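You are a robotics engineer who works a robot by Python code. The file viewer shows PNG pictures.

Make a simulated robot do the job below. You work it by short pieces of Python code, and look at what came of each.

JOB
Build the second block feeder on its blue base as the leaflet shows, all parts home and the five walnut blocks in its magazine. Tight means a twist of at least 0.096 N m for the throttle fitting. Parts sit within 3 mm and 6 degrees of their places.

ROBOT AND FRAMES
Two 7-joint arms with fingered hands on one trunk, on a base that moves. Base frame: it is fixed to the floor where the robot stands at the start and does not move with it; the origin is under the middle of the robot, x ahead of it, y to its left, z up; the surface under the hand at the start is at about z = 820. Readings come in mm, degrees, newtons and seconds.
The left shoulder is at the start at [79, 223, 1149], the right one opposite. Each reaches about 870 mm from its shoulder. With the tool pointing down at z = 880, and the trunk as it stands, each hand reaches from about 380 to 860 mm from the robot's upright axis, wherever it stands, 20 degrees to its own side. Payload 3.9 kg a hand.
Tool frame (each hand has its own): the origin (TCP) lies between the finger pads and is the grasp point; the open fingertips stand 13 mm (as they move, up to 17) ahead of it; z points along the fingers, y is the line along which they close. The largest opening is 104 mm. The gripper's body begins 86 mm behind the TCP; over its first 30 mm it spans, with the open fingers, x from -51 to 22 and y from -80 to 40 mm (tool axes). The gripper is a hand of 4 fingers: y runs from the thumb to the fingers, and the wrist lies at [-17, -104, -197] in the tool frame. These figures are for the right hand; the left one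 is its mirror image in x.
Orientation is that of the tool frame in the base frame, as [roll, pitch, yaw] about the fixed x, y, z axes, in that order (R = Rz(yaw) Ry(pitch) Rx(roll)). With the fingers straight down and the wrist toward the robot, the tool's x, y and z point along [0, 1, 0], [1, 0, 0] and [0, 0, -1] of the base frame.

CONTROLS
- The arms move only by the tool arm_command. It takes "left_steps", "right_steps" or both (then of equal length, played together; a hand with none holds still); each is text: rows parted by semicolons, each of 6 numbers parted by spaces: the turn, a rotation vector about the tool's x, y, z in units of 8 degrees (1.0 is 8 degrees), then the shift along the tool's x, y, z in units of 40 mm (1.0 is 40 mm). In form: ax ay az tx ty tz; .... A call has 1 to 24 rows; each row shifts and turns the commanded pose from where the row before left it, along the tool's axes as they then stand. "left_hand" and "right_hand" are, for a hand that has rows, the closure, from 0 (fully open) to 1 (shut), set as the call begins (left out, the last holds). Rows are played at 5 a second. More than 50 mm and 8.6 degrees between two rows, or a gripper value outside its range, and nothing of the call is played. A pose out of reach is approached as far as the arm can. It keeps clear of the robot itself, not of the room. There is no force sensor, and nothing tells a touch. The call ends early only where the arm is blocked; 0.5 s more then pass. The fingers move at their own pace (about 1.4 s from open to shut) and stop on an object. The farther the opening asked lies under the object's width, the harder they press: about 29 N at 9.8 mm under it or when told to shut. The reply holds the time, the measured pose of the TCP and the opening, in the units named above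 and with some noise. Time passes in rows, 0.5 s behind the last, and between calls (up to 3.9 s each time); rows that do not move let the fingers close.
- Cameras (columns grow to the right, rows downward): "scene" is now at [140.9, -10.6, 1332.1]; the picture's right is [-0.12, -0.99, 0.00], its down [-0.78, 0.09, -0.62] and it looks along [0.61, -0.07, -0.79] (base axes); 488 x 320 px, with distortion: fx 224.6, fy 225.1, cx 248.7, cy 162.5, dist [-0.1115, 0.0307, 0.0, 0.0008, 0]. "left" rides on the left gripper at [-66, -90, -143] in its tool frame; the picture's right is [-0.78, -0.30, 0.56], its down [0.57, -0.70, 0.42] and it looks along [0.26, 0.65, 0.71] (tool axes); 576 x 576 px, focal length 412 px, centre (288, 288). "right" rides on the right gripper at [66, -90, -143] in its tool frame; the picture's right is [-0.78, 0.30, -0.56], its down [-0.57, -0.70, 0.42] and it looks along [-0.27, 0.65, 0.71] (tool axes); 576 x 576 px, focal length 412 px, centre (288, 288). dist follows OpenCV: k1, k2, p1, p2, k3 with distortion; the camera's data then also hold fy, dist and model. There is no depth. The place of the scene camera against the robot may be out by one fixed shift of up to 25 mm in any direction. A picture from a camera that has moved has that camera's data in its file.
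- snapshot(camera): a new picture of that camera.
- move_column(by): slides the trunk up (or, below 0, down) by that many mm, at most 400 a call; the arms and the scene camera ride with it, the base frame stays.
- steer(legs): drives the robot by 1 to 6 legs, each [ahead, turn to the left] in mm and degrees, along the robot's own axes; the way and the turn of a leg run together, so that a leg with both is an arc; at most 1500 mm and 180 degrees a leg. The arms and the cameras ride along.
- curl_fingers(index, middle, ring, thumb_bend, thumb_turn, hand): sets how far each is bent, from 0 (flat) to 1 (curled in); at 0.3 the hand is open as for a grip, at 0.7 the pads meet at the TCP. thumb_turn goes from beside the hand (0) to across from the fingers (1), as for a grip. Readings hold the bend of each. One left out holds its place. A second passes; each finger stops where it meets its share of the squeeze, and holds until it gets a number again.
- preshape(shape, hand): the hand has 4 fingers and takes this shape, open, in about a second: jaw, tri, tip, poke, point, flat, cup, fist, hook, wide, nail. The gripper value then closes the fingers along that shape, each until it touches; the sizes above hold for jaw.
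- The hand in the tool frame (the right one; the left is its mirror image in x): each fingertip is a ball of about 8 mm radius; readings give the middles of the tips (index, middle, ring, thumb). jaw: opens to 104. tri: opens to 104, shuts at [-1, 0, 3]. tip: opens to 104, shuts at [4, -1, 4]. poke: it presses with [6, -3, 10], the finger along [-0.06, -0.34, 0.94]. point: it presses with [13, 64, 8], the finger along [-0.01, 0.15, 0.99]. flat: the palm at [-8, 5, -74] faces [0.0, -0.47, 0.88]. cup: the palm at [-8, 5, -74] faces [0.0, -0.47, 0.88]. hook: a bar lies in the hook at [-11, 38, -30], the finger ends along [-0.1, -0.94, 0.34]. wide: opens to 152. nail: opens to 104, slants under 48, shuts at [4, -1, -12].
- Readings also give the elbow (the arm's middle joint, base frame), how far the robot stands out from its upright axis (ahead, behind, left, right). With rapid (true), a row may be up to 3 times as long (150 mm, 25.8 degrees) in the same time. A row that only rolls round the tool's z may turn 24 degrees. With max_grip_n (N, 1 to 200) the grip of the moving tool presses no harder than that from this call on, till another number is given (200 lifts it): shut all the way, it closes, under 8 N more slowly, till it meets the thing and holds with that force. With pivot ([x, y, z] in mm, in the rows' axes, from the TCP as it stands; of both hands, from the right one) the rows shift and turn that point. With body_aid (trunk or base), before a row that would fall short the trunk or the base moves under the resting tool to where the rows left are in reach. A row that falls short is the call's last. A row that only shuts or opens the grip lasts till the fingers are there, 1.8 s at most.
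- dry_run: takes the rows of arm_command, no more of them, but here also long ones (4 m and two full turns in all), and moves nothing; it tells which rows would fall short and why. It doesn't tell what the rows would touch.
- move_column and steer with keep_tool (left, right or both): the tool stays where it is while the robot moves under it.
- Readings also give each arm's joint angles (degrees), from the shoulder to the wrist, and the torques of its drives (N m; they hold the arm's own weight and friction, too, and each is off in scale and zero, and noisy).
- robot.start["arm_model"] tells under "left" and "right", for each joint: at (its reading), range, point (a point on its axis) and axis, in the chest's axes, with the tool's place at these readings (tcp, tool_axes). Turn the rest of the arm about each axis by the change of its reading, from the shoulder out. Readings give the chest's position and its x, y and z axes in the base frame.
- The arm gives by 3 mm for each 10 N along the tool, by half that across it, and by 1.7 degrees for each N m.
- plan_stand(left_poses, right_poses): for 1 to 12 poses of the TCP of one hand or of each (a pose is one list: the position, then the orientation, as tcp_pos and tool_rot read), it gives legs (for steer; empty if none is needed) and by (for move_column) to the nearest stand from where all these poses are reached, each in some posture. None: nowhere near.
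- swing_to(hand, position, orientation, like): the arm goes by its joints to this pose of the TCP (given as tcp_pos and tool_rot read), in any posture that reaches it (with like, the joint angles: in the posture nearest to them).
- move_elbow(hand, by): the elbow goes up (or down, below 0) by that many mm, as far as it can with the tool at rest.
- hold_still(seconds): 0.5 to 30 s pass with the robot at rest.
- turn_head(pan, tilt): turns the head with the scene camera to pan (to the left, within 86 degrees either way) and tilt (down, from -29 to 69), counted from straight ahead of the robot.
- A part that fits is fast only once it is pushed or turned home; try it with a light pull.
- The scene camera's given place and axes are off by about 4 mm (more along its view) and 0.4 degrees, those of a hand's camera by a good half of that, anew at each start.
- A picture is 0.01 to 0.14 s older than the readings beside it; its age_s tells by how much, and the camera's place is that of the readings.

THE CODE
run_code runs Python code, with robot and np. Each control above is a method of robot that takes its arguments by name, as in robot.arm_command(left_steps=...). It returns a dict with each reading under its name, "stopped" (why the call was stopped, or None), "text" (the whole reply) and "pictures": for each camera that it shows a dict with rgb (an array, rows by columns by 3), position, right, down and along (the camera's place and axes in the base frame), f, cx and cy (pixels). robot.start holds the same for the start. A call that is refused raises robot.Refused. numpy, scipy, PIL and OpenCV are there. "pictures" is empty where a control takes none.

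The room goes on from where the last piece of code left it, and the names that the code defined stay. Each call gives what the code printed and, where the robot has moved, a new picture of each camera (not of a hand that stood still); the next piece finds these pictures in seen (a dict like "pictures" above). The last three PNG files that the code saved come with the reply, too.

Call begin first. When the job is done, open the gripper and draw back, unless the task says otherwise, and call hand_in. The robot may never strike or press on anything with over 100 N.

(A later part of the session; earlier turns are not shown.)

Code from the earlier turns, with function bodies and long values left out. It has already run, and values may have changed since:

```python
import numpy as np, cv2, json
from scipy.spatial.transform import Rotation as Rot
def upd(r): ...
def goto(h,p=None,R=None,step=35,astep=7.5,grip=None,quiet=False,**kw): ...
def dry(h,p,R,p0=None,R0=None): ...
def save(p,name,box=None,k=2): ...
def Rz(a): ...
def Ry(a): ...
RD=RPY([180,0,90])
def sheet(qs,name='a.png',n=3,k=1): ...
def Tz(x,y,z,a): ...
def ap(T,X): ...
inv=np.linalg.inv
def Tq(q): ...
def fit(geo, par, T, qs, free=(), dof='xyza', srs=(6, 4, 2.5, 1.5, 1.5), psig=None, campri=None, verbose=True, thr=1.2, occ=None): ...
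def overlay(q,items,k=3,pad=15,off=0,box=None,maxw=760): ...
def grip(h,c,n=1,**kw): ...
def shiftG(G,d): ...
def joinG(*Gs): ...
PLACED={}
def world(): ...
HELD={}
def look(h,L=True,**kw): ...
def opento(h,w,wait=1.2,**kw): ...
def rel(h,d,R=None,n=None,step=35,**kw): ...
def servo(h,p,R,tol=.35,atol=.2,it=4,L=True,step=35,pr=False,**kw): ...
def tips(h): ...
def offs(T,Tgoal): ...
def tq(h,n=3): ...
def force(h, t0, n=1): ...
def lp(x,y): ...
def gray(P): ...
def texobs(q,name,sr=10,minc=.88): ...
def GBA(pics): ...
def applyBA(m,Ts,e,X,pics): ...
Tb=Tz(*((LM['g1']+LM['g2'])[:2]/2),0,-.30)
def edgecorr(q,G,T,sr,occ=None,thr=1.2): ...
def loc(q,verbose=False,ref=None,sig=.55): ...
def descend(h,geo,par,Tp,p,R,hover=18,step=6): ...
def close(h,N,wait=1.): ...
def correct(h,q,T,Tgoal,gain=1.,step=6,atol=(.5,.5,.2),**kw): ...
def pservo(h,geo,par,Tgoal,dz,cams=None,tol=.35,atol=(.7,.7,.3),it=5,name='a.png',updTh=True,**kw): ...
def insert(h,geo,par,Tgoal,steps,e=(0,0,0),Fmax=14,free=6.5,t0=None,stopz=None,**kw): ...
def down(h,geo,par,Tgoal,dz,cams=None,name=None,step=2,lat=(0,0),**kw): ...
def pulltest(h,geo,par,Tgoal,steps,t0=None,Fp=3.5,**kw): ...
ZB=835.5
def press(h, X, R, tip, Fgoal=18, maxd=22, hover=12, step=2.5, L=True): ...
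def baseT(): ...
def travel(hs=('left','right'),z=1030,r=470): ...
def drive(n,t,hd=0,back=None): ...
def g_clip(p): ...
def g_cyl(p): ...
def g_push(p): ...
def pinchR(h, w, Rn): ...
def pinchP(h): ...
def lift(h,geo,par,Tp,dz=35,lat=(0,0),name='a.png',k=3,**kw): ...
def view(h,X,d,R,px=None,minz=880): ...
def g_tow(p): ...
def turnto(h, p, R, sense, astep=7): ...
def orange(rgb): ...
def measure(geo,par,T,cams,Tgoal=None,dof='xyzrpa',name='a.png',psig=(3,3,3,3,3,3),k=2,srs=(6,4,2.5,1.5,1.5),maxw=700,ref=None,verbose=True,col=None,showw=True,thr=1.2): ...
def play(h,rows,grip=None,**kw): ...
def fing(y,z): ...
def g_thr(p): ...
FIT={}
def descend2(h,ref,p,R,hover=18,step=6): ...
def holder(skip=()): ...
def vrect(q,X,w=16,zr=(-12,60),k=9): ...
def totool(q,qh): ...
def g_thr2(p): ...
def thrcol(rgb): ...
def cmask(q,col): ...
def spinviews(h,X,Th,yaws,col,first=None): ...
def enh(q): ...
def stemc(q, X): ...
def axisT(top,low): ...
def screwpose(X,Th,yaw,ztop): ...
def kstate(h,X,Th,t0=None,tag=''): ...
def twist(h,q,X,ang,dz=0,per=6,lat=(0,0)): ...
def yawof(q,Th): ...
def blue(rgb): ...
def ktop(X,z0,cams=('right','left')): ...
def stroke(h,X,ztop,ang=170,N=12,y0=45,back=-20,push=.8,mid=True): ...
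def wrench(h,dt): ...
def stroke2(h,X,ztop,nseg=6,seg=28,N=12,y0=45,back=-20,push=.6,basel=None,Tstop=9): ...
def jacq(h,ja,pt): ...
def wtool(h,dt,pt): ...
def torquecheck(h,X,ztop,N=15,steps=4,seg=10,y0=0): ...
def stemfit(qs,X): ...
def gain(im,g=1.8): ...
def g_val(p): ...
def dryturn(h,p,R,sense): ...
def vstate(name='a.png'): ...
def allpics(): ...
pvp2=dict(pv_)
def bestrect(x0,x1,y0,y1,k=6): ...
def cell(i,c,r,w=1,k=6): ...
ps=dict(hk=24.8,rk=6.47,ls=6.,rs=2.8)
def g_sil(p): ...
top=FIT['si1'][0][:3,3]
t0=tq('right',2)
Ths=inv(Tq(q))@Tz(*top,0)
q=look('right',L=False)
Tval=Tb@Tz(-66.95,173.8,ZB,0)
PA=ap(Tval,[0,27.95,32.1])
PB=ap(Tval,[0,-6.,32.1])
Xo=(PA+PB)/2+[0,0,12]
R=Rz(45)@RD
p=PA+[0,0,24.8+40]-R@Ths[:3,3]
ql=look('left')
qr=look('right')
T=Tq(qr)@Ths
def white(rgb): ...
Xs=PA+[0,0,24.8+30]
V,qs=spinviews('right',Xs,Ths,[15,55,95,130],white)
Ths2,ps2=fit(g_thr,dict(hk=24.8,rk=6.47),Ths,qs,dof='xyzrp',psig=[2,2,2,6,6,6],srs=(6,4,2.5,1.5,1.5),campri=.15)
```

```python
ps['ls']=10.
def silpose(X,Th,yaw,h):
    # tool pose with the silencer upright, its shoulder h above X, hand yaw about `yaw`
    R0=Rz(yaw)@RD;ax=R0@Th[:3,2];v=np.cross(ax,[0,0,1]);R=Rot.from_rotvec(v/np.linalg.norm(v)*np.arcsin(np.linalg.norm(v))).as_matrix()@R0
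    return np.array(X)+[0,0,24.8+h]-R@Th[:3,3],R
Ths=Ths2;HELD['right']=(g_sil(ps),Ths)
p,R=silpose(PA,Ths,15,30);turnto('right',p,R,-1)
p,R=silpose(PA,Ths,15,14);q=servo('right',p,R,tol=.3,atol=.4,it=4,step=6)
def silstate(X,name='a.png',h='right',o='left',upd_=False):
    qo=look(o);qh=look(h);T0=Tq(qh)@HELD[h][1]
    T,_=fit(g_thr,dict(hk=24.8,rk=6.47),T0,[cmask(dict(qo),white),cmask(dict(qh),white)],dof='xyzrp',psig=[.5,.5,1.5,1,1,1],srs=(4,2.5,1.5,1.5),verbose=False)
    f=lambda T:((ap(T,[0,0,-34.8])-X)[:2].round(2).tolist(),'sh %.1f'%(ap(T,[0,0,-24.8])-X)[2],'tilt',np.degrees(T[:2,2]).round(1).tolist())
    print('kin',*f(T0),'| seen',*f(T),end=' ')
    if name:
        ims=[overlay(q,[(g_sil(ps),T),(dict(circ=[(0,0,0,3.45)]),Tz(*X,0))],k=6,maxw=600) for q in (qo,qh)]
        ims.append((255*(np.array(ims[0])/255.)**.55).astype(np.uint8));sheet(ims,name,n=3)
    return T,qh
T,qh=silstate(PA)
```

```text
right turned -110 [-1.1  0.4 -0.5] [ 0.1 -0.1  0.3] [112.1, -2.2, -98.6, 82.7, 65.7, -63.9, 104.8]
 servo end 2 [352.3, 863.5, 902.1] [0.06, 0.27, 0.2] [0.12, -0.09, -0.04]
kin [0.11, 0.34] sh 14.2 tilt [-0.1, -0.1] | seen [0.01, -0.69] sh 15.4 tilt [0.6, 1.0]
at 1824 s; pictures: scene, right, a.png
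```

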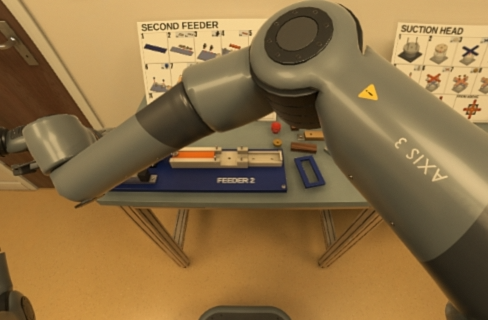

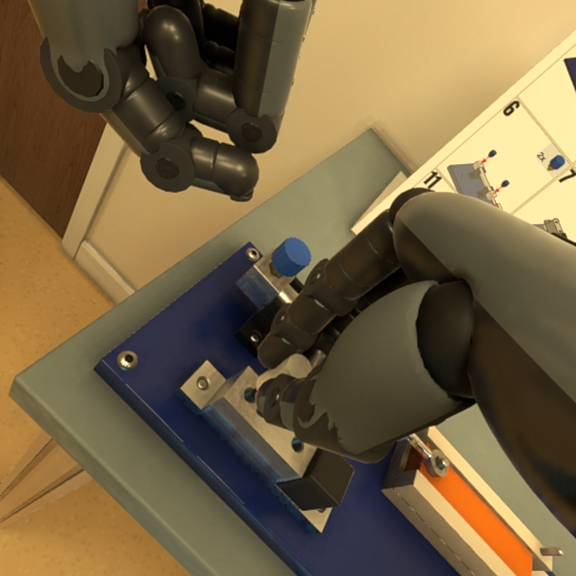

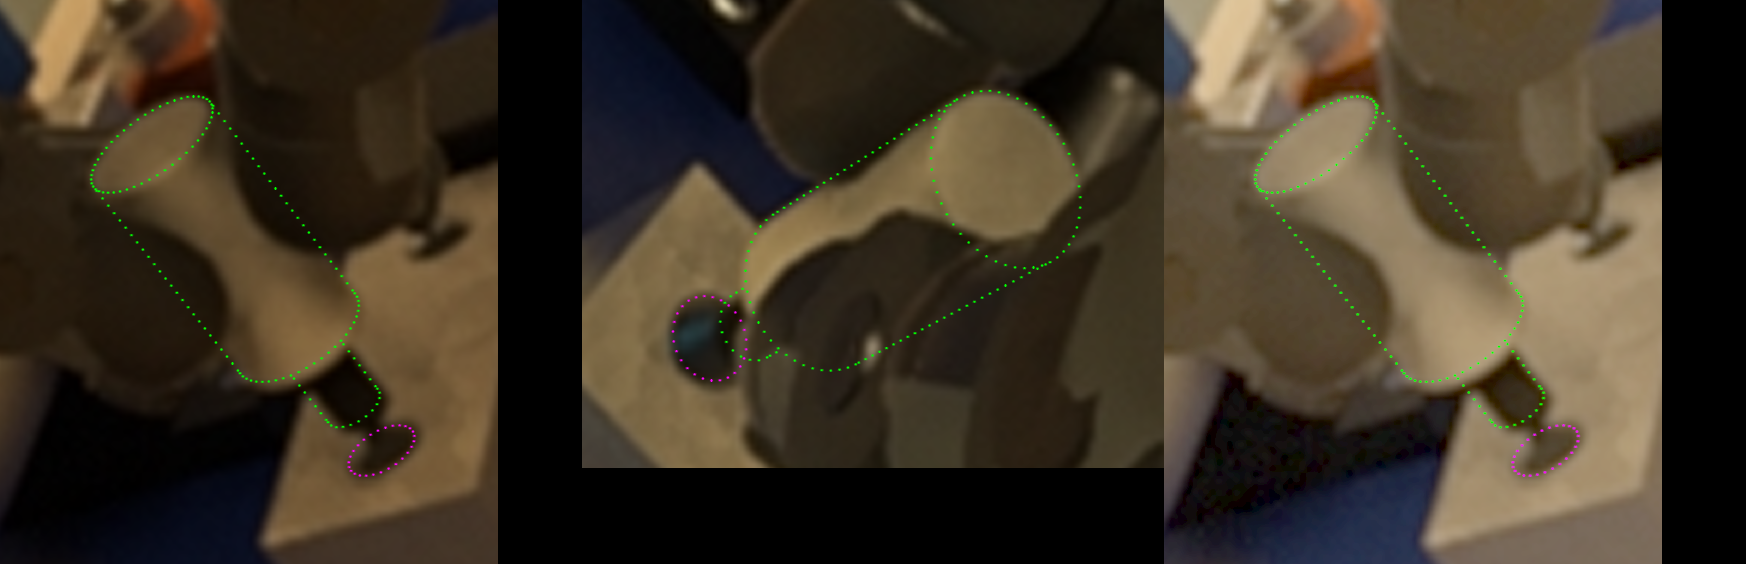

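```python
t0=tq('right',3)
for i in range(14):
    ek=(ap(Tq(qh)@Ths,[0,0,-34.8])-PA)[:2]-[0,.5]
    rel('right',[-.5*ek[0],-.5*ek[1],-2],step=2);T,qh=silstate(PA);F=force('right',t0,2);print(F)
    if F[2]<-9: break
```

```text
kin [0.54, 0.64] sh 12.5 tilt [-0.1, -0.1] | seen [0.44, -0.38] sh 13.6 tilt [0.5, 0.9] [ 0.1  0.2 -0.4]
kin [-0.56, 0.17] sh 10.2 tilt [-0.1, -0.1] | seen [-0.52, -0.97] sh 11.4 tilt [0.4, 1.1] [ 0.1 -0.  -0.1]
kin [-0.41, 1.41] sh 7.8 tilt [-0.1, -0.1] | seen [-0.37, 0.42] sh 9.1 tilt [0.4, 0.9] [-0.5 -0.1  0.5]
kin [-0.25, 1.3] sh 6.2 tilt [-0.1, -0.1] | seen [-0.33, 0.15] sh 7.4 tilt [0.5, 1.1] [-0.1  0.1 -0.4]
kin [-0.11, 0.57] sh 3.6 tilt [-0.0, 0.4] | seen [-0.23, -0.42] sh 4.9 tilt [0.3, 1.4] [-0.6 -1.2  0.5]
kin [0.13, 0.2] sh 2.4 tilt [-0.1, 0.4] | seen [0.24, -0.72] sh 3.4 tilt [0.4, 1.1] [ 0.6 -0.7 -1.1]
kin [0.18, 0.34] sh 1.2 tilt [-0.1, 0.3] | seen [0.24, -0.61] sh 2.2 tilt [0.4, 1.1] [ 0.2 -0.3 -0.7]
kin [0.17, 0.62] sh -0.2 tilt [-0.1, 0.3] | seen [-0.08, -0.14] sh 1.2 tilt [0.1, 0.5] [-0.3 -0.9 -3.4]
kin [-0.09, 0.6] sh -0.3 tilt [-0.2, 0.3] | seen [-0.1, -0.03] sh 1.1 tilt [-0.2, 0.3] [ 0.1 -0.4 -7. ]
kin [-0.03, 0.62] sh -0.5 tilt [-0.3, 0.3] | seen [-0.01, -0.09] sh 1.2 tilt [-0.4, 0.4] [ 0.4 -1.5 -9.7]
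at 1838 s; pictures: scene, right, a.png
```

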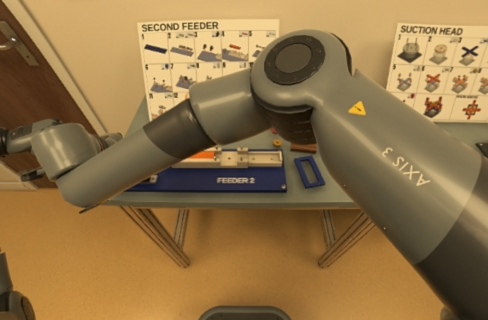

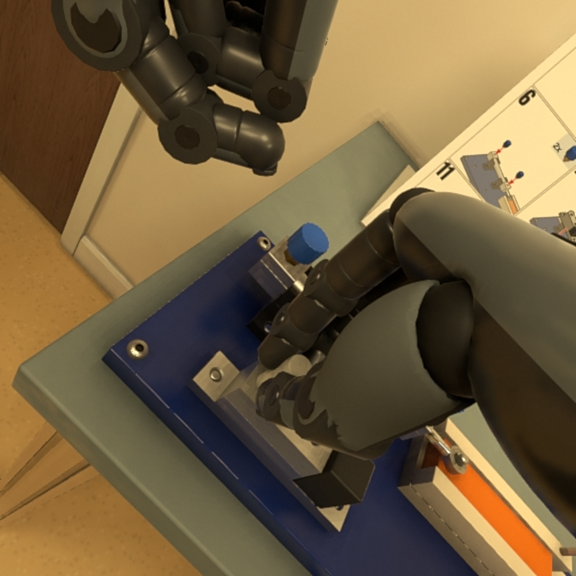

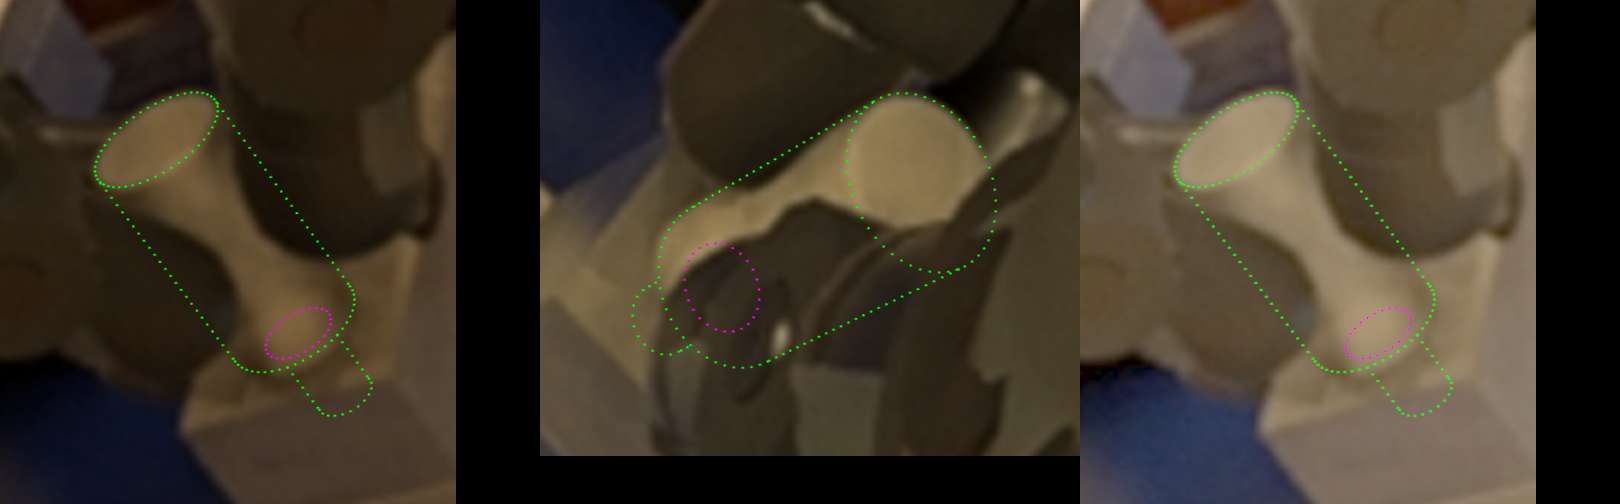

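```python
grip('right',1,max_grip_n=24);upd(robot.hold_still(seconds=.6))
for i in range(6):
    rel('right',[0,0,-2],step=2);T,qh=silstate(PA);F=force('right',t0,2);print(F)
    if F[2]<-18: break
print('pull')
for dz in (4,3,2,2,1.5,1.5,1.5,1.5,1.5):
    rel('right',[0,0,dz],step=2);T,qh=silstate(PA);F=force('right',t0,2);print(F)
    if F[2]>3.5 or (ap(T,[0,0,-24.8])-PA)[2]>2.5: break
```

```text
kin [-0.19, 0.59] sh -1.0 tilt [-0.4, 0.2] | seen [-0.12, 0.01] sh 1.2 tilt [-0.2, 0.3] [  1.1  -1.2 -14.2]
kin [-0.13, 0.6] sh -1.2 tilt [-0.5, 0.2] | seen [0.02, -0.09] sh 1.1 tilt [-0.4, 0.4] [  1.7  -1.1 -18. ]
pull
kin [-0.27, 0.64] sh -1.1 tilt [-0.4, 0.3] | seen [-0.11, 0.0] sh 1.1 tilt [-0.3, 0.4] [ 0.1 -0.3 -9. ]
kin [-0.48, 0.55] sh -0.8 tilt [-0.2, 0.4] | seen [-0.26, -0.05] sh 1.3 tilt [-0.2, 0.5] [-0.5 -0.2 -3. ]
kin [-0.52, 0.51] sh -0.7 tilt [-0.1, 0.4] | seen [-0.19, -0.07] sh 1.3 tilt [-0.3, 0.5] [ 0.4  0.3 -0.1]
kin [-0.4, 0.52] sh -0.2 tilt [-0.0, 0.5] | seen [0.09, -0.08] sh 1.2 tilt [0.0, 0.8] [-0.7  1.3  4.6]
at 1845 s; pictures: scene, a.png
```

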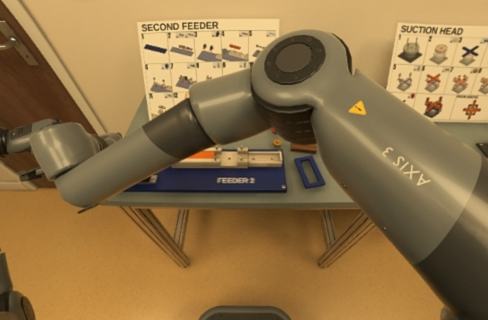

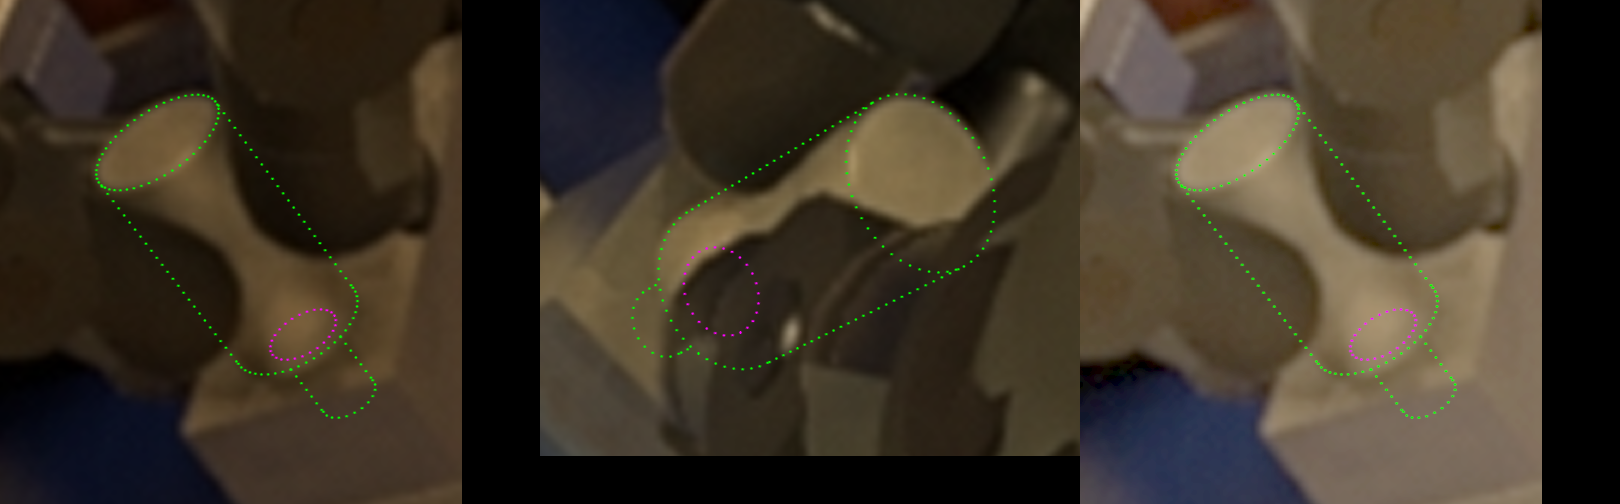

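```python
rel('right',[0,0,-2.5],step=2)
opento('right',30,1.2);HELD.pop('right',None)
rel('right',[0,0,25],step=8);rel('right',[0,0,80],step=25)
PLACED['si1']=shiftG(g_thr(dict(hk=26,rk=6.47)),ap(inv(Tb),PA+[0,0,26]))
ql=look('left');save(overlay(ql,[(PLACED['si1'],Tb)],k=6,maxw=600),'b.png',k=1)
FIT.pop('si1',None)
R=Rz(-45)@RD;top=FIT['si2'][0][:3,3];TRS=np.array([-1.3,.3,3.5]);p=top+[0,0,-8]-R@TRS
goto('right',[420,560,1000],RD,quiet=True)
print(dry('right',p,R)[:100])
goto('right',p+[0,0,110],R,quiet=True);goto('right',p+[0,0,40],R,step=15)
q=look('right',ref=holder(),sig=.6);print(q['d'])
save(overlay(q,[holder()],k=2,box=(0,100,576,576)),'a.png',k=1)
```

```text
every row is in reach
right fingertips at the last pose, as now bent (base frame): [[583.0, -2.0, 85
right at [523.5 217.  892.4] err [ 0.4 -0.2 -2.9] ang 0.1 w 29.7
[-0.3 -0.7  0.4]
at 1857 s; pictures: scene, right, b.png, a.png
```

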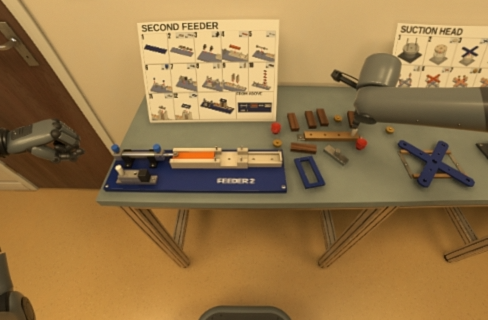

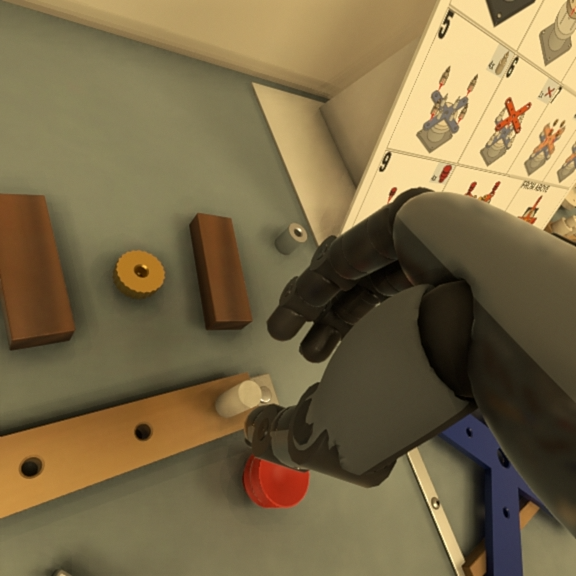

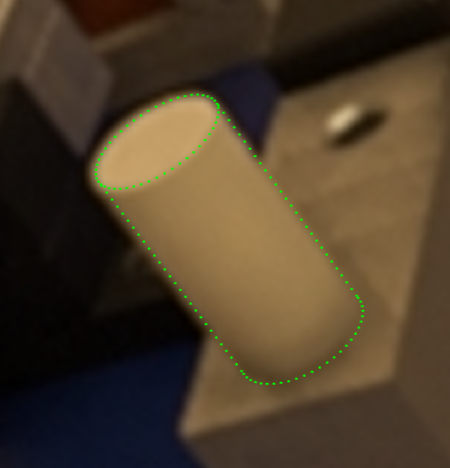

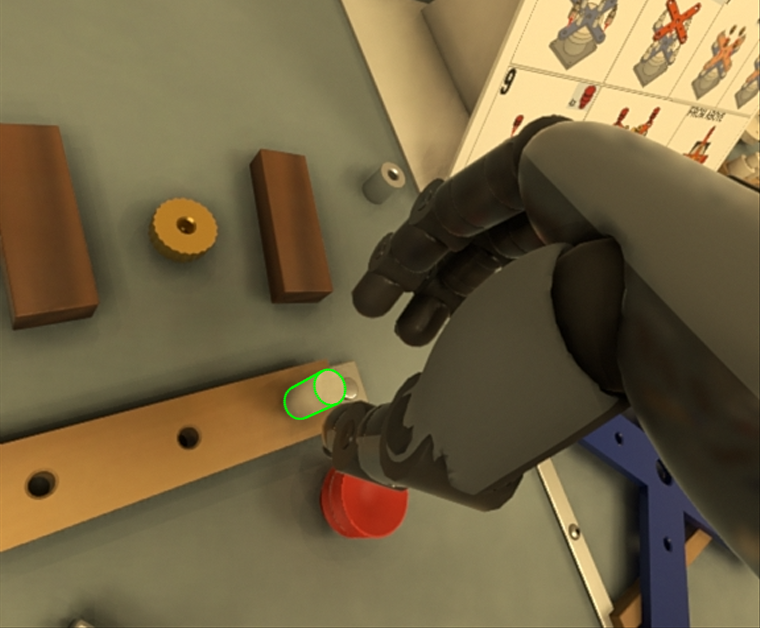

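```python
q=descend2('right',holder(),p,R)
close('right',15)
t0=tq('right',2);q=look('right',ref=holder(),sig=.6)
Ths=inv(Tq(q))@Tz(*top,0);print(Ths[:3,3])
for dz in (4,4,5):
    rel('right',[0,0,dz],step=2);print(force('right',t0,2))
rel('right',[0,0,25],step=8);tips('right');HELD['right']=(g_sil(ps),Ths)
rel('right',[0,0,110])
R=Rz(15)@RD;Xs=PB+[0,0,24.8+42];p=Xs-R@Ths[:3,3]
goto('right',[400,640,1000],R,quiet=True);goto('right',p+[0,0,50],R,quiet=True);goto('right',p,R,step=12)
V,qs=spinviews('right',Xs,Ths,[-5,15,50,85],white)
Ths2,ps2=fit(g_thr,dict(hk=25.5,rk=6.47),Ths,qs,dof='xyzrp',psig=[2,2,2,6,6,6],srs=(6,4,2.5,1.5,1.5),campri=.15)
print(Ths2[:3,3],Ths2[:3,2].round(3).tolist())
sheet([overlay(q,[(g_sil(ps),Ths2)],k=5,maxw=400,off=o) for q,o in zip(qs,fit.off)],'a.png',n=5)
```

```text
servo end 3 [522.9, 216.6, 873.2] [-0.21, -0.63, -0.07] [-0.06, -0.12, -0.07]
 at [-0.2  0.1  0.2] F [-1.3 -0.1  1.3]
right w 1.3 [[6.9, 6.8, 5.4], [-11.3, 7.6, 2.6], [-29.6, -6.7, -63.1], [-1.3, -13.5, 3.2]] [0.69, 0.7, 1.0, 0.67, 1.0]
[-2.   0.  -4.1]
[ 0.  -0.2  1.3]
[0.2 0.4 0.9]
[1.1 0.7 0.8]
right w 0.0 [[7.1, 7.4, 5.3], [-10.8, 7.8, 4.4], [-30.3, -4.2, -64.6], [0.3, -11.9, 3.5]] [0.68, 0.7, 1.0, 0.69, 1.0]
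right at [354.2 829.1 929.4] err [ 0.8 -0.8 -0.9] ang 0.3 w 0.5
fit n [27, 28, 18, 10, 26] inl 0.77 med 0.26 pos [-2.32, 1.13, -4.94] rpy [-179.0, -2.92, 44.89] sd [0.23, 0.17, 0.13, 0.51, 0.57] {} off 0.1
[-2.3  1.1 -4.9] [0.024, 0.048, -0.999]
at 1884 s; pictures: scene, right, a.png
```

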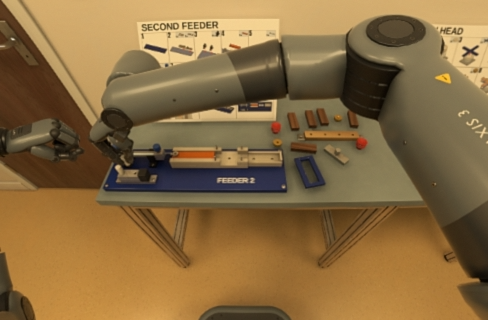

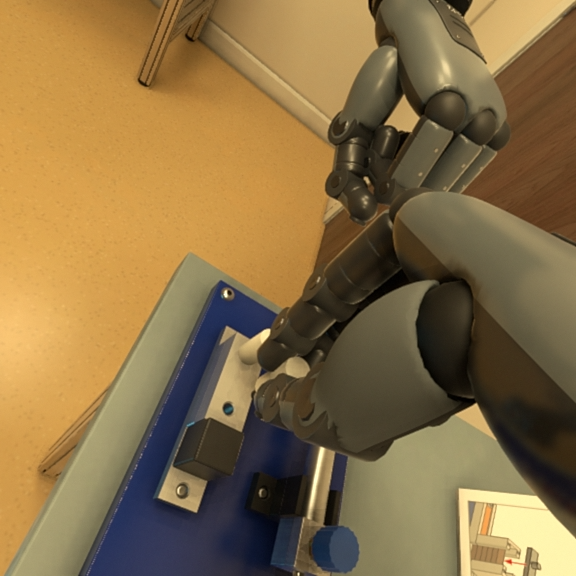

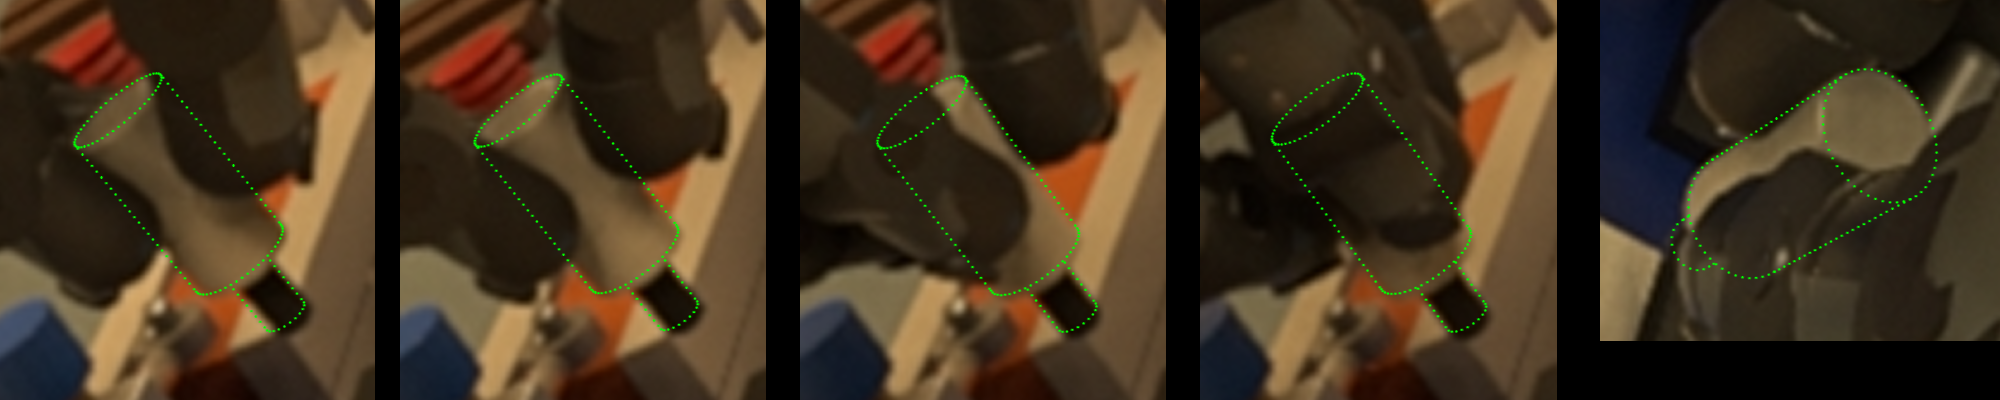

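```python
Ths=Ths2;HELD['right']=(g_sil(ps),Ths)
p,R=silpose(PB,Ths,10,42);goto('right',p,R,quiet=True)
p,R=silpose(PB,Ths,10,15);q=servo('right',p,R,tol=.3,atol=.4,it=4,step=6)
T,qh=silstate(PB)
```

```text
servo end 4 [353.2, 829.7, 901.9] [0.46, -0.47, -0.56] [0.1, -0.22, 0.04]
kin [0.58, -0.42] sh 14.4 tilt [-0.2, -0.1] | seen [0.25, -0.64] sh 14.5 tilt [-0.4, -0.3]
at 1892 s; pictures: scene, right, a.png
```

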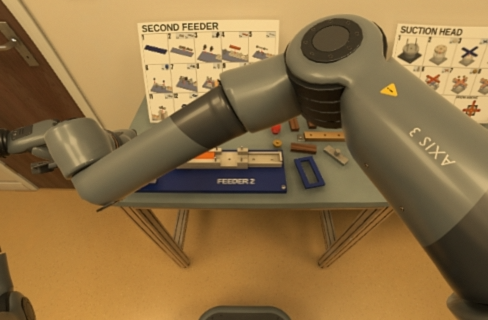

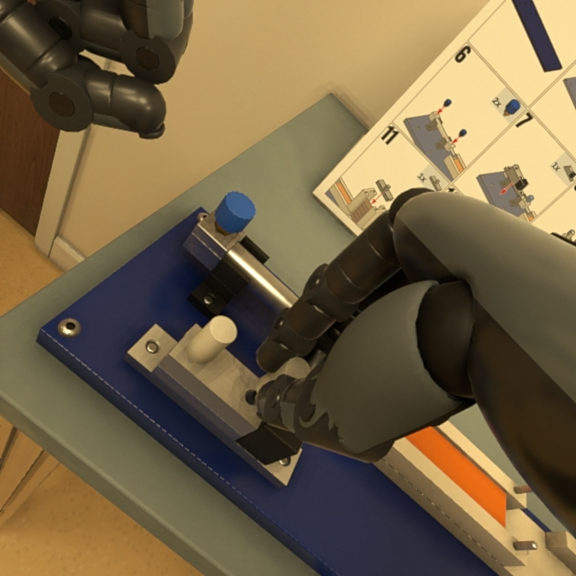

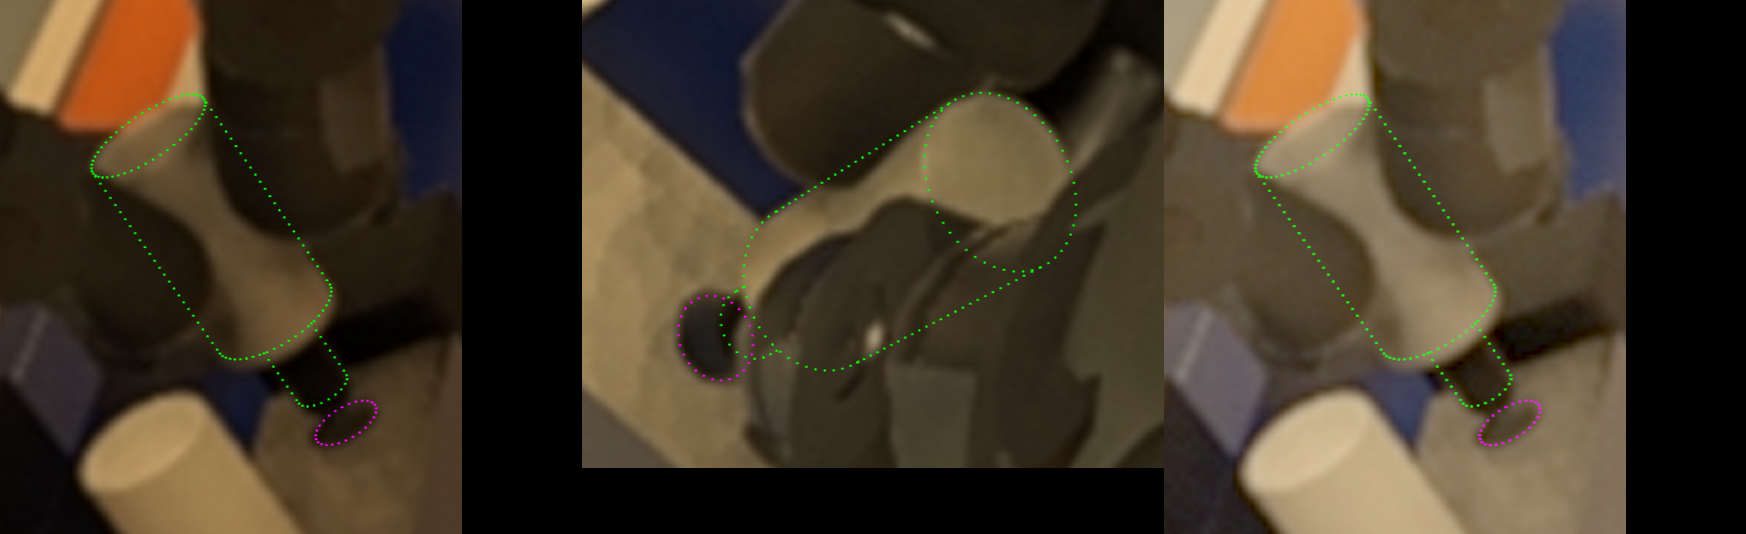

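```python
t0=tq('right',3);gr=False
for i in range(16):
    ek=(ap(Tq(qh)@Ths,[0,0,-34.8])-PB)[:2]-[.2,.2];sh=(ap(T,[0,0,-24.8])-PB)[2]
    rel('right',[-.4*ek[0],-.4*ek[1],-2],step=2);T,qh=silstate(PB);F=force('right',t0,2);print(F)
    if F[2]<-5 and (ap(T,[0,0,-24.8])-PB)[2]>4: print('stuck');break
    if F[2]<-6 and not gr: grip('right',1,max_grip_n=24);upd(robot.hold_still(seconds=.6));gr=True
    if F[2]<-17: break
if gr:
  print('pull')
  for dz in (4,3,2,2,1.5,1.5,1.5,1.5,1.5):
    rel('right',[0,0,dz],step=2);T,qh=silstate(PB);F=force('right',t0,2);print(F)
    if F[2]>3.5 or (ap(T,[0,0,-24.8])-PB)[2]>2.5: break
```

```text
kin [-0.68, 0.93] sh 13.2 tilt [-0.2, -0.1] | seen [-0.77, 0.72] sh 11.9 tilt [-0.0, -0.4] [ 0.4  0.5 -0.8]
kin [0.83, 0.99] sh 11.0 tilt [-0.2, -0.1] | seen [0.46, 0.68] sh 10.0 tilt [0.2, -0.1] [-0.2 -0.  -0.1]
kin [0.47, 0.21] sh 9.3 tilt [-0.2, -0.1] | seen [-0.0, 0.1] sh 8.5 tilt [0.4, -0.3] [-0.1  0.2 -0.1]
kin [-0.24, 0.69] sh 6.9 tilt [-0.2, -0.1] | seen [-0.71, 0.57] sh 6.8 tilt [0.0, 0.1] [-0.1  0.1 -0.1]
kin [0.1, 0.86] sh 5.3 tilt [-0.2, -0.1] | seen [-0.31, 0.54] sh 5.1 tilt [-0.2, 0.3] [-0.   0.7 -0.3]
kin [-0.57, 1.0] sh 3.6 tilt [-0.2, -0.1] | seen [-0.6, 0.63] sh 3.2 tilt [-0.4, 0.2] [-0.4  0.7 -0.5]
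kin [0.4, 0.71] sh 1.3 tilt [-0.2, -0.1] | seen [0.15, 0.49] sh 1.3 tilt [-0.3, 0.0] [-0.   0.  -0.8]
kin [0.21, 0.22] sh 1.1 tilt [0.0, 0.2] | seen [0.0, 0.05] sh 1.2 tilt [-0.1, 0.1] [ 0.6 -1.2 -4.5]
kin [0.44, 0.25] sh 0.7 tilt [-0.2, 0.1] | seen [0.08, -0.14] sh 1.4 tilt [-0.1, 0.2] [ 2.2 -1.  -9.8]
kin [0.28, 0.24] sh 0.7 tilt [-0.3, 0.0] | seen [-0.02, -0.09] sh 1.5 tilt [0.0, 0.1] [  1.2  -1.6 -13.7]
kin [0.36, 0.29] sh 0.7 tilt [-0.4, 0.1] | seen [0.43, 0.12] sh 1.4 tilt [-0.3, 0.1] [  2.7   0.6 -15.5]
kin [0.22, 0.27] sh 0.4 tilt [-0.5, -0.1] | seen [0.18, 0.09] sh 1.2 tilt [-0.4, -0.1] [  1.9  -1.4 -19.7]
pull
kin [0.08, 0.2] sh 0.6 tilt [-0.3, 0.0] | seen [-0.12, -0.01] sh 1.6 tilt [-0.2, -0.2] [  1.4  -2.2 -11.1]
kin [-0.04, 0.17] sh 0.7 tilt [-0.2, 0.1] | seen [-0.22, -0.02] sh 1.5 tilt [-0.1, -0.1] [ 0.3 -2.7 -6.3]
kin [-0.31, 0.13] sh 1.0 tilt [-0.1, 0.2] | seen [-0.54, -0.17] sh 1.5 tilt [0.0, 0.1] [-0.8 -2.8 -3.1]
kin [-0.35, 0.08] sh 1.1 tilt [0.0, 0.2] | seen [-0.61, -0.27] sh 1.5 tilt [0.1, 0.3] [-1.1 -3.5  0.9]
kin [-0.44, 0.0] sh 1.3 tilt [0.1, 0.2] | seen [-0.44, -0.46] sh 1.5 tilt [0.1, 0.5] [-2.  -3.9  5.7]
at 1913 s; pictures: scene, right, a.png
```

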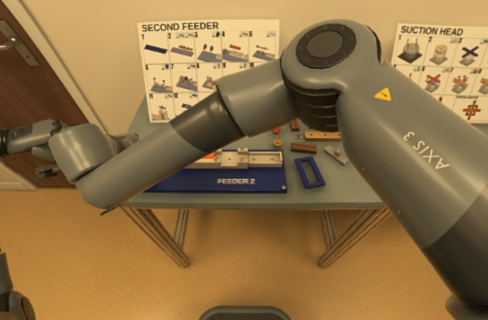

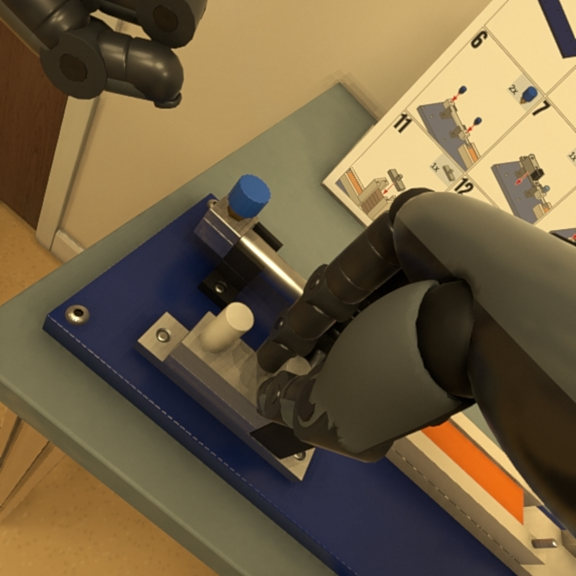

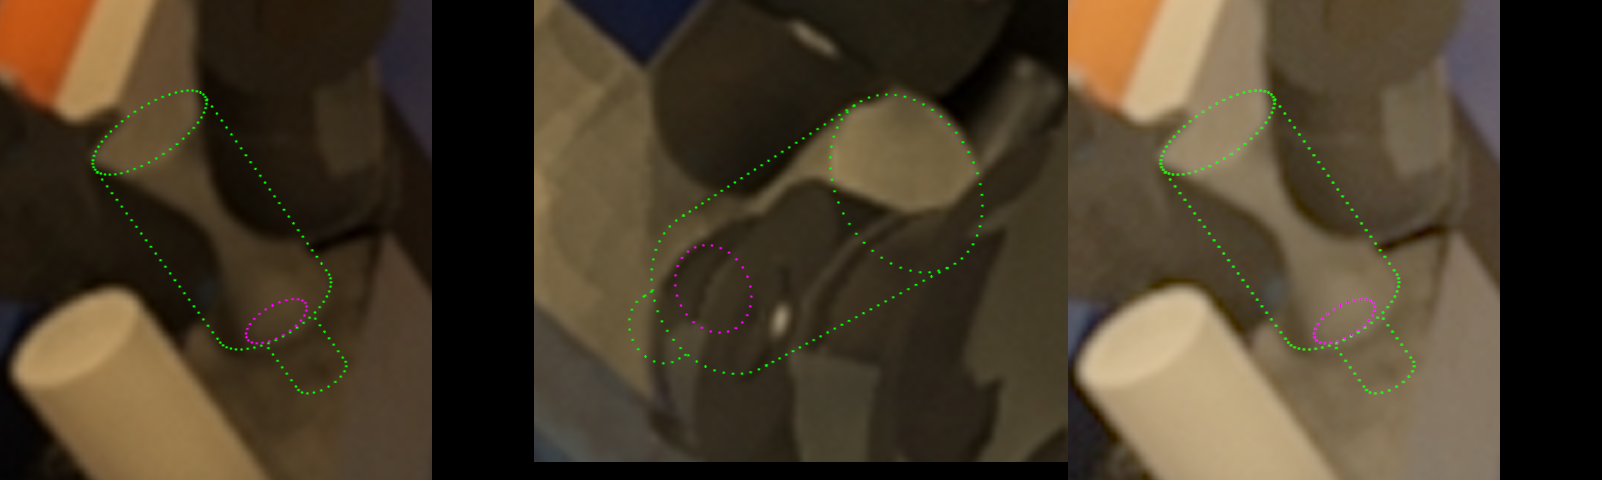

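```python
for i in range(3):
    F=force('right',t0,3);print(F)
    if np.hypot(*F[:2])<1.2: break
    rel('right',[F[0]*.3,F[1]*.3,0],step=2)
T,qh=silstate(PB);print(force('right',t0,3))
```

```text
[-1.2 -3.1  4.6]
[-2.2 -5.1  2.6]
[-2.8 -7.3  2.3]
kin [-1.6, -1.09] sh 2.0 tilt [-0.1, -0.0] | seen [-1.64, -1.65] sh 2.1 tilt [-0.1, 0.6] [ -3.6 -10.5  -0.1]
at 1918 s; pictures: scene, a.png
```

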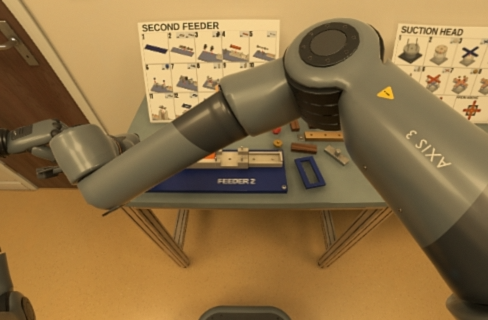

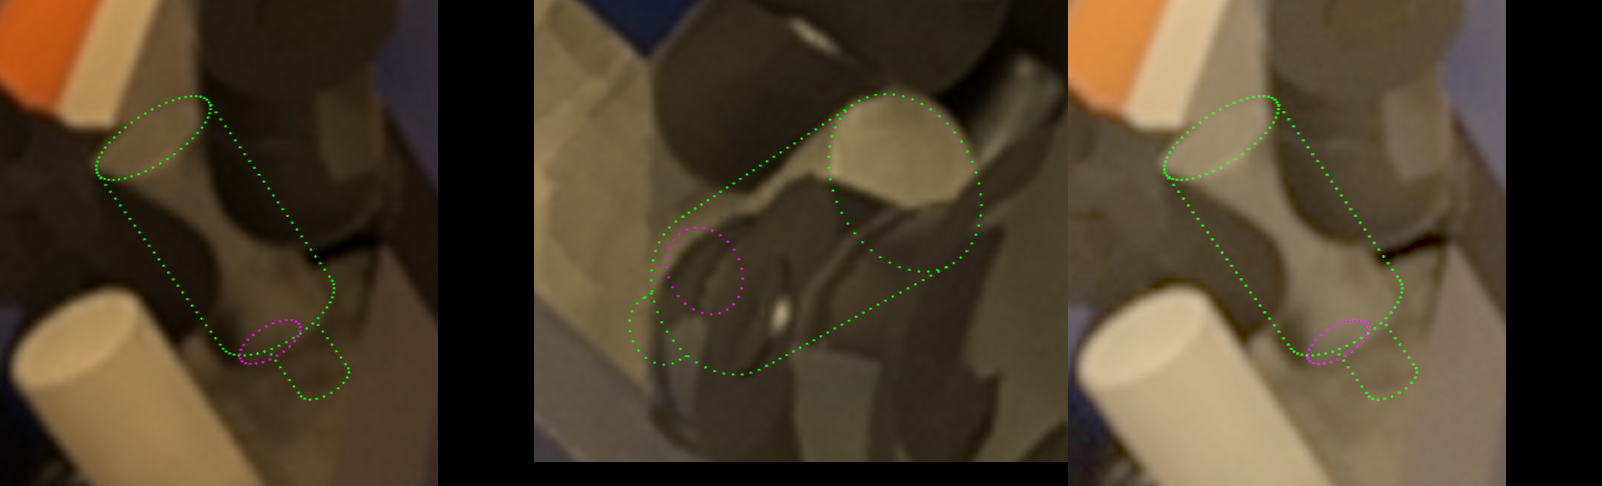

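```python
for i in range(6):
    F=force('right',t0,3);print(F)
    if np.hypot(*F[:2])<1.2: break
    rel('right',[-F[0]*.3,-F[1]*.3,0],step=2)
T,qh=silstate(PB);print(force('right',t0,3))
ql=look('left',verbose=True);qr=look('right',verbose=True)
sheet([overlay(q,[(world(),Tb)],k=2,box=(0,150,576,576),maxw=900) for q in (ql,qr)],'b.png',n=2)
```

```text
[ -3.2 -10.3  -0.5]
[-1.7 -4.2  0.5]
[-1.7 -3.2  2.7]
[-1.   2.3  5.1]
[-0.3  2.2  3.9]
[ 0.1 -1.   2.4]
kin [0.38, -0.56] sh 2.0 tilt [0.1, 0.2] | seen [0.23, -1.09] sh 2.2 tilt [0.2, 0.1] [ 0.2 -1.8  2.2]
 loc [7, 0, 0] 1101 med 0.36 [0.28, 0.37, -0.01, 0.1, -0.03, 0.04] [0.11, 0.11, 0.15]
 loc [32, 0, 1] 660 med 0.23 [-0.47, 0.88, -0.17, 0.06, 0.08, -0.06] [0.05, 0.06, 0.12]
at 1928 s; pictures: scene, a.png, b.png
```

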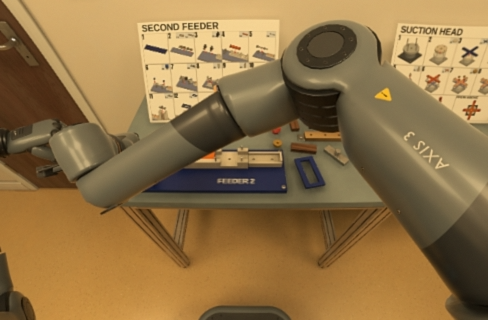

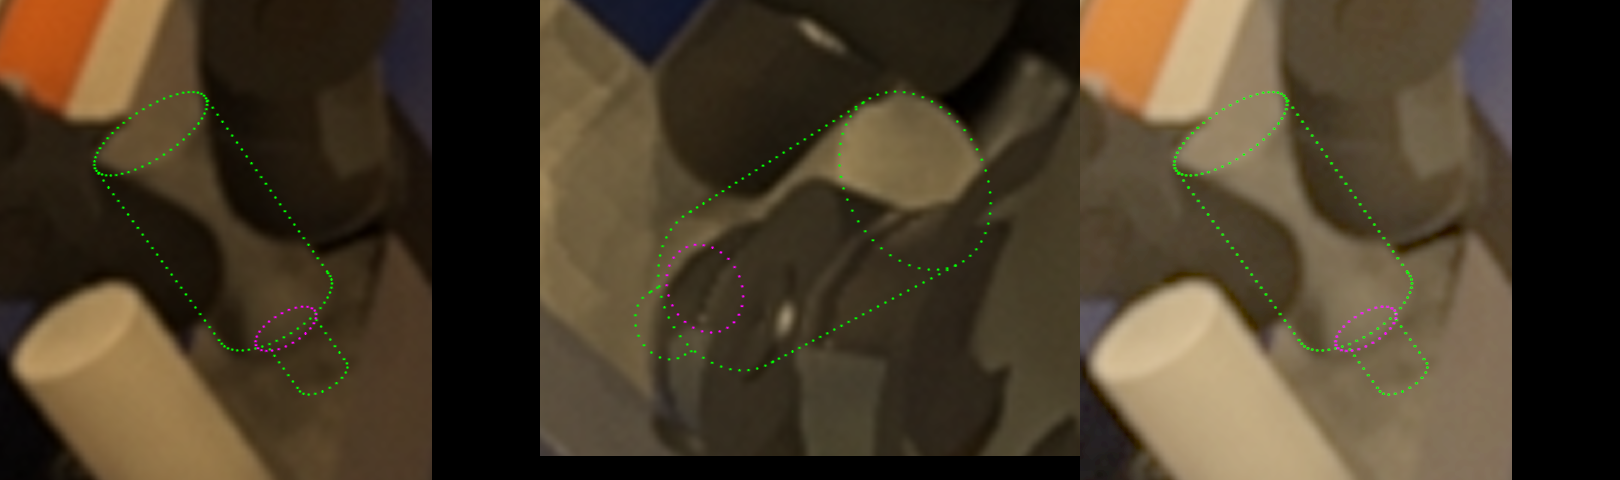

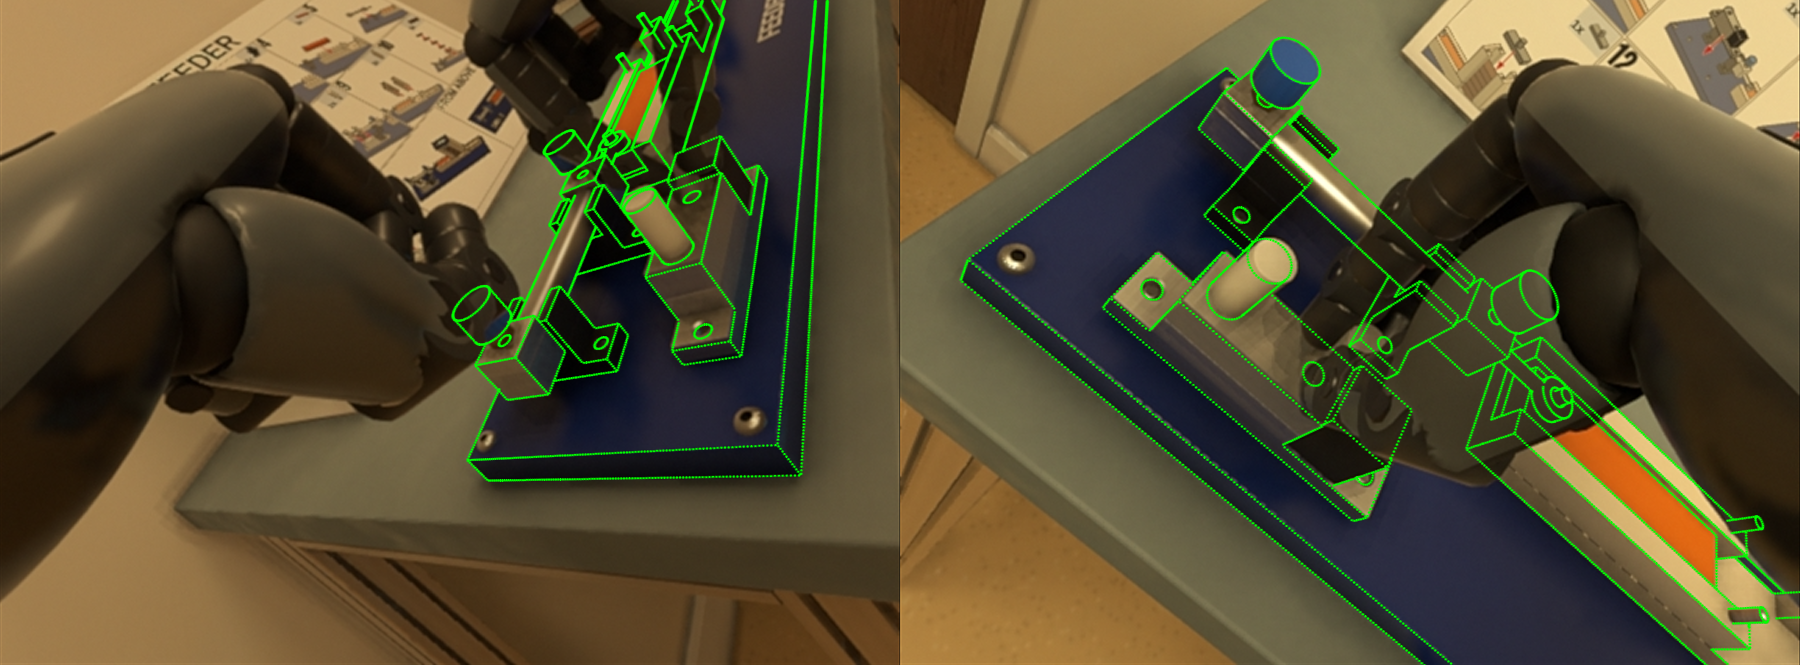

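```python
def valstate(name='b.png',cams=('left','right')):
    keep={k:PLACED.pop(k) for k in ('valve','si1','si2') if k in PLACED}
    try: qs=[look(c) for c in cams]
    finally: PLACED.update(keep)
    G=lambda p:joinG(g_val(p),shiftG(g_thr(dict(hk=26,rk=6.47)),[0,27.95,58.1]))
    T,_=fit(G,pvp2,Tval,qs,dof='xyzrpa',psig=[1,1,3,3,3,1],campri=.15,verbose=False)
    e,a=offs(T,Tval);print('valve',e.round(2),a.round(2),'ends z',[(ap(inv(Tval)@T,[0,y,0])[2]).round(2) for y in (46,-46)],end=' ')
    if name: sheet([overlay(q,[(G(pvp2),T)],k=4,maxw=700,off=o) for q,o in zip(qs,fit.off)],name,n=len(qs))
    return T
valstate('a.png');print()
for i in range(12):
    F=force('right',t0,2)
    rel('right',[-F[0]*.15,-F[1]*.15,-2],step=2);valstate();F=force('right',t0,2);print(F)
    if F[2]<-23: break
```

```text
valve [-0.2  0.2  0.7] [1.2 0.9 0.3] ends z [np.float64(1.64), np.float64(-0.26)] 
valve [-0.2  0.2  0.8] [1.1 0.9 0.3] ends z [np.float64(1.74), np.float64(-0.11)] [ 0.6 -2.3 -0.6]
valve [-0.2  0.2  0.7] [1.1 1.  0.3] ends z [np.float64(1.62), np.float64(-0.17)] [ 1.2 -1.  -4.9]
valve [-0.2  0.2  0.7] [1.1 0.8 0.3] ends z [np.float64(1.6), np.float64(-0.14)] [  0.9  -2.2 -10. ]
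valve [-0.2  0.2  0.6] [1.  1.3 0.3] ends z [np.float64(1.41), np.float64(-0.19)] [  3.2   0.4 -14.3]
valve [-0.1  0.1  0.1] [0.4 1.  0.3] ends z [np.float64(0.38), np.float64(-0.28)] [  2.   -0.3 -15.7]
valve [-0.1  0.2 -0.1] [0.2 0.7 0.2] ends z [np.float64(0.12), np.float64(-0.22)] [  3.1   1.  -20.7]
valve [-0.1  0.2 -0.1] [0.3 0.6 0.2] ends z [np.float64(0.08), np.float64(-0.34)] [  3.    0.5 -22. ]
valve [-0.1  0.2 -0.4] [ 0.2 -0.1  0.2] ends z [np.float64(-0.17), np.float64(-0.57)] [  2.6  -1.1 -26.4]
at 1941 s; pictures: scene, a.png, b.png
```

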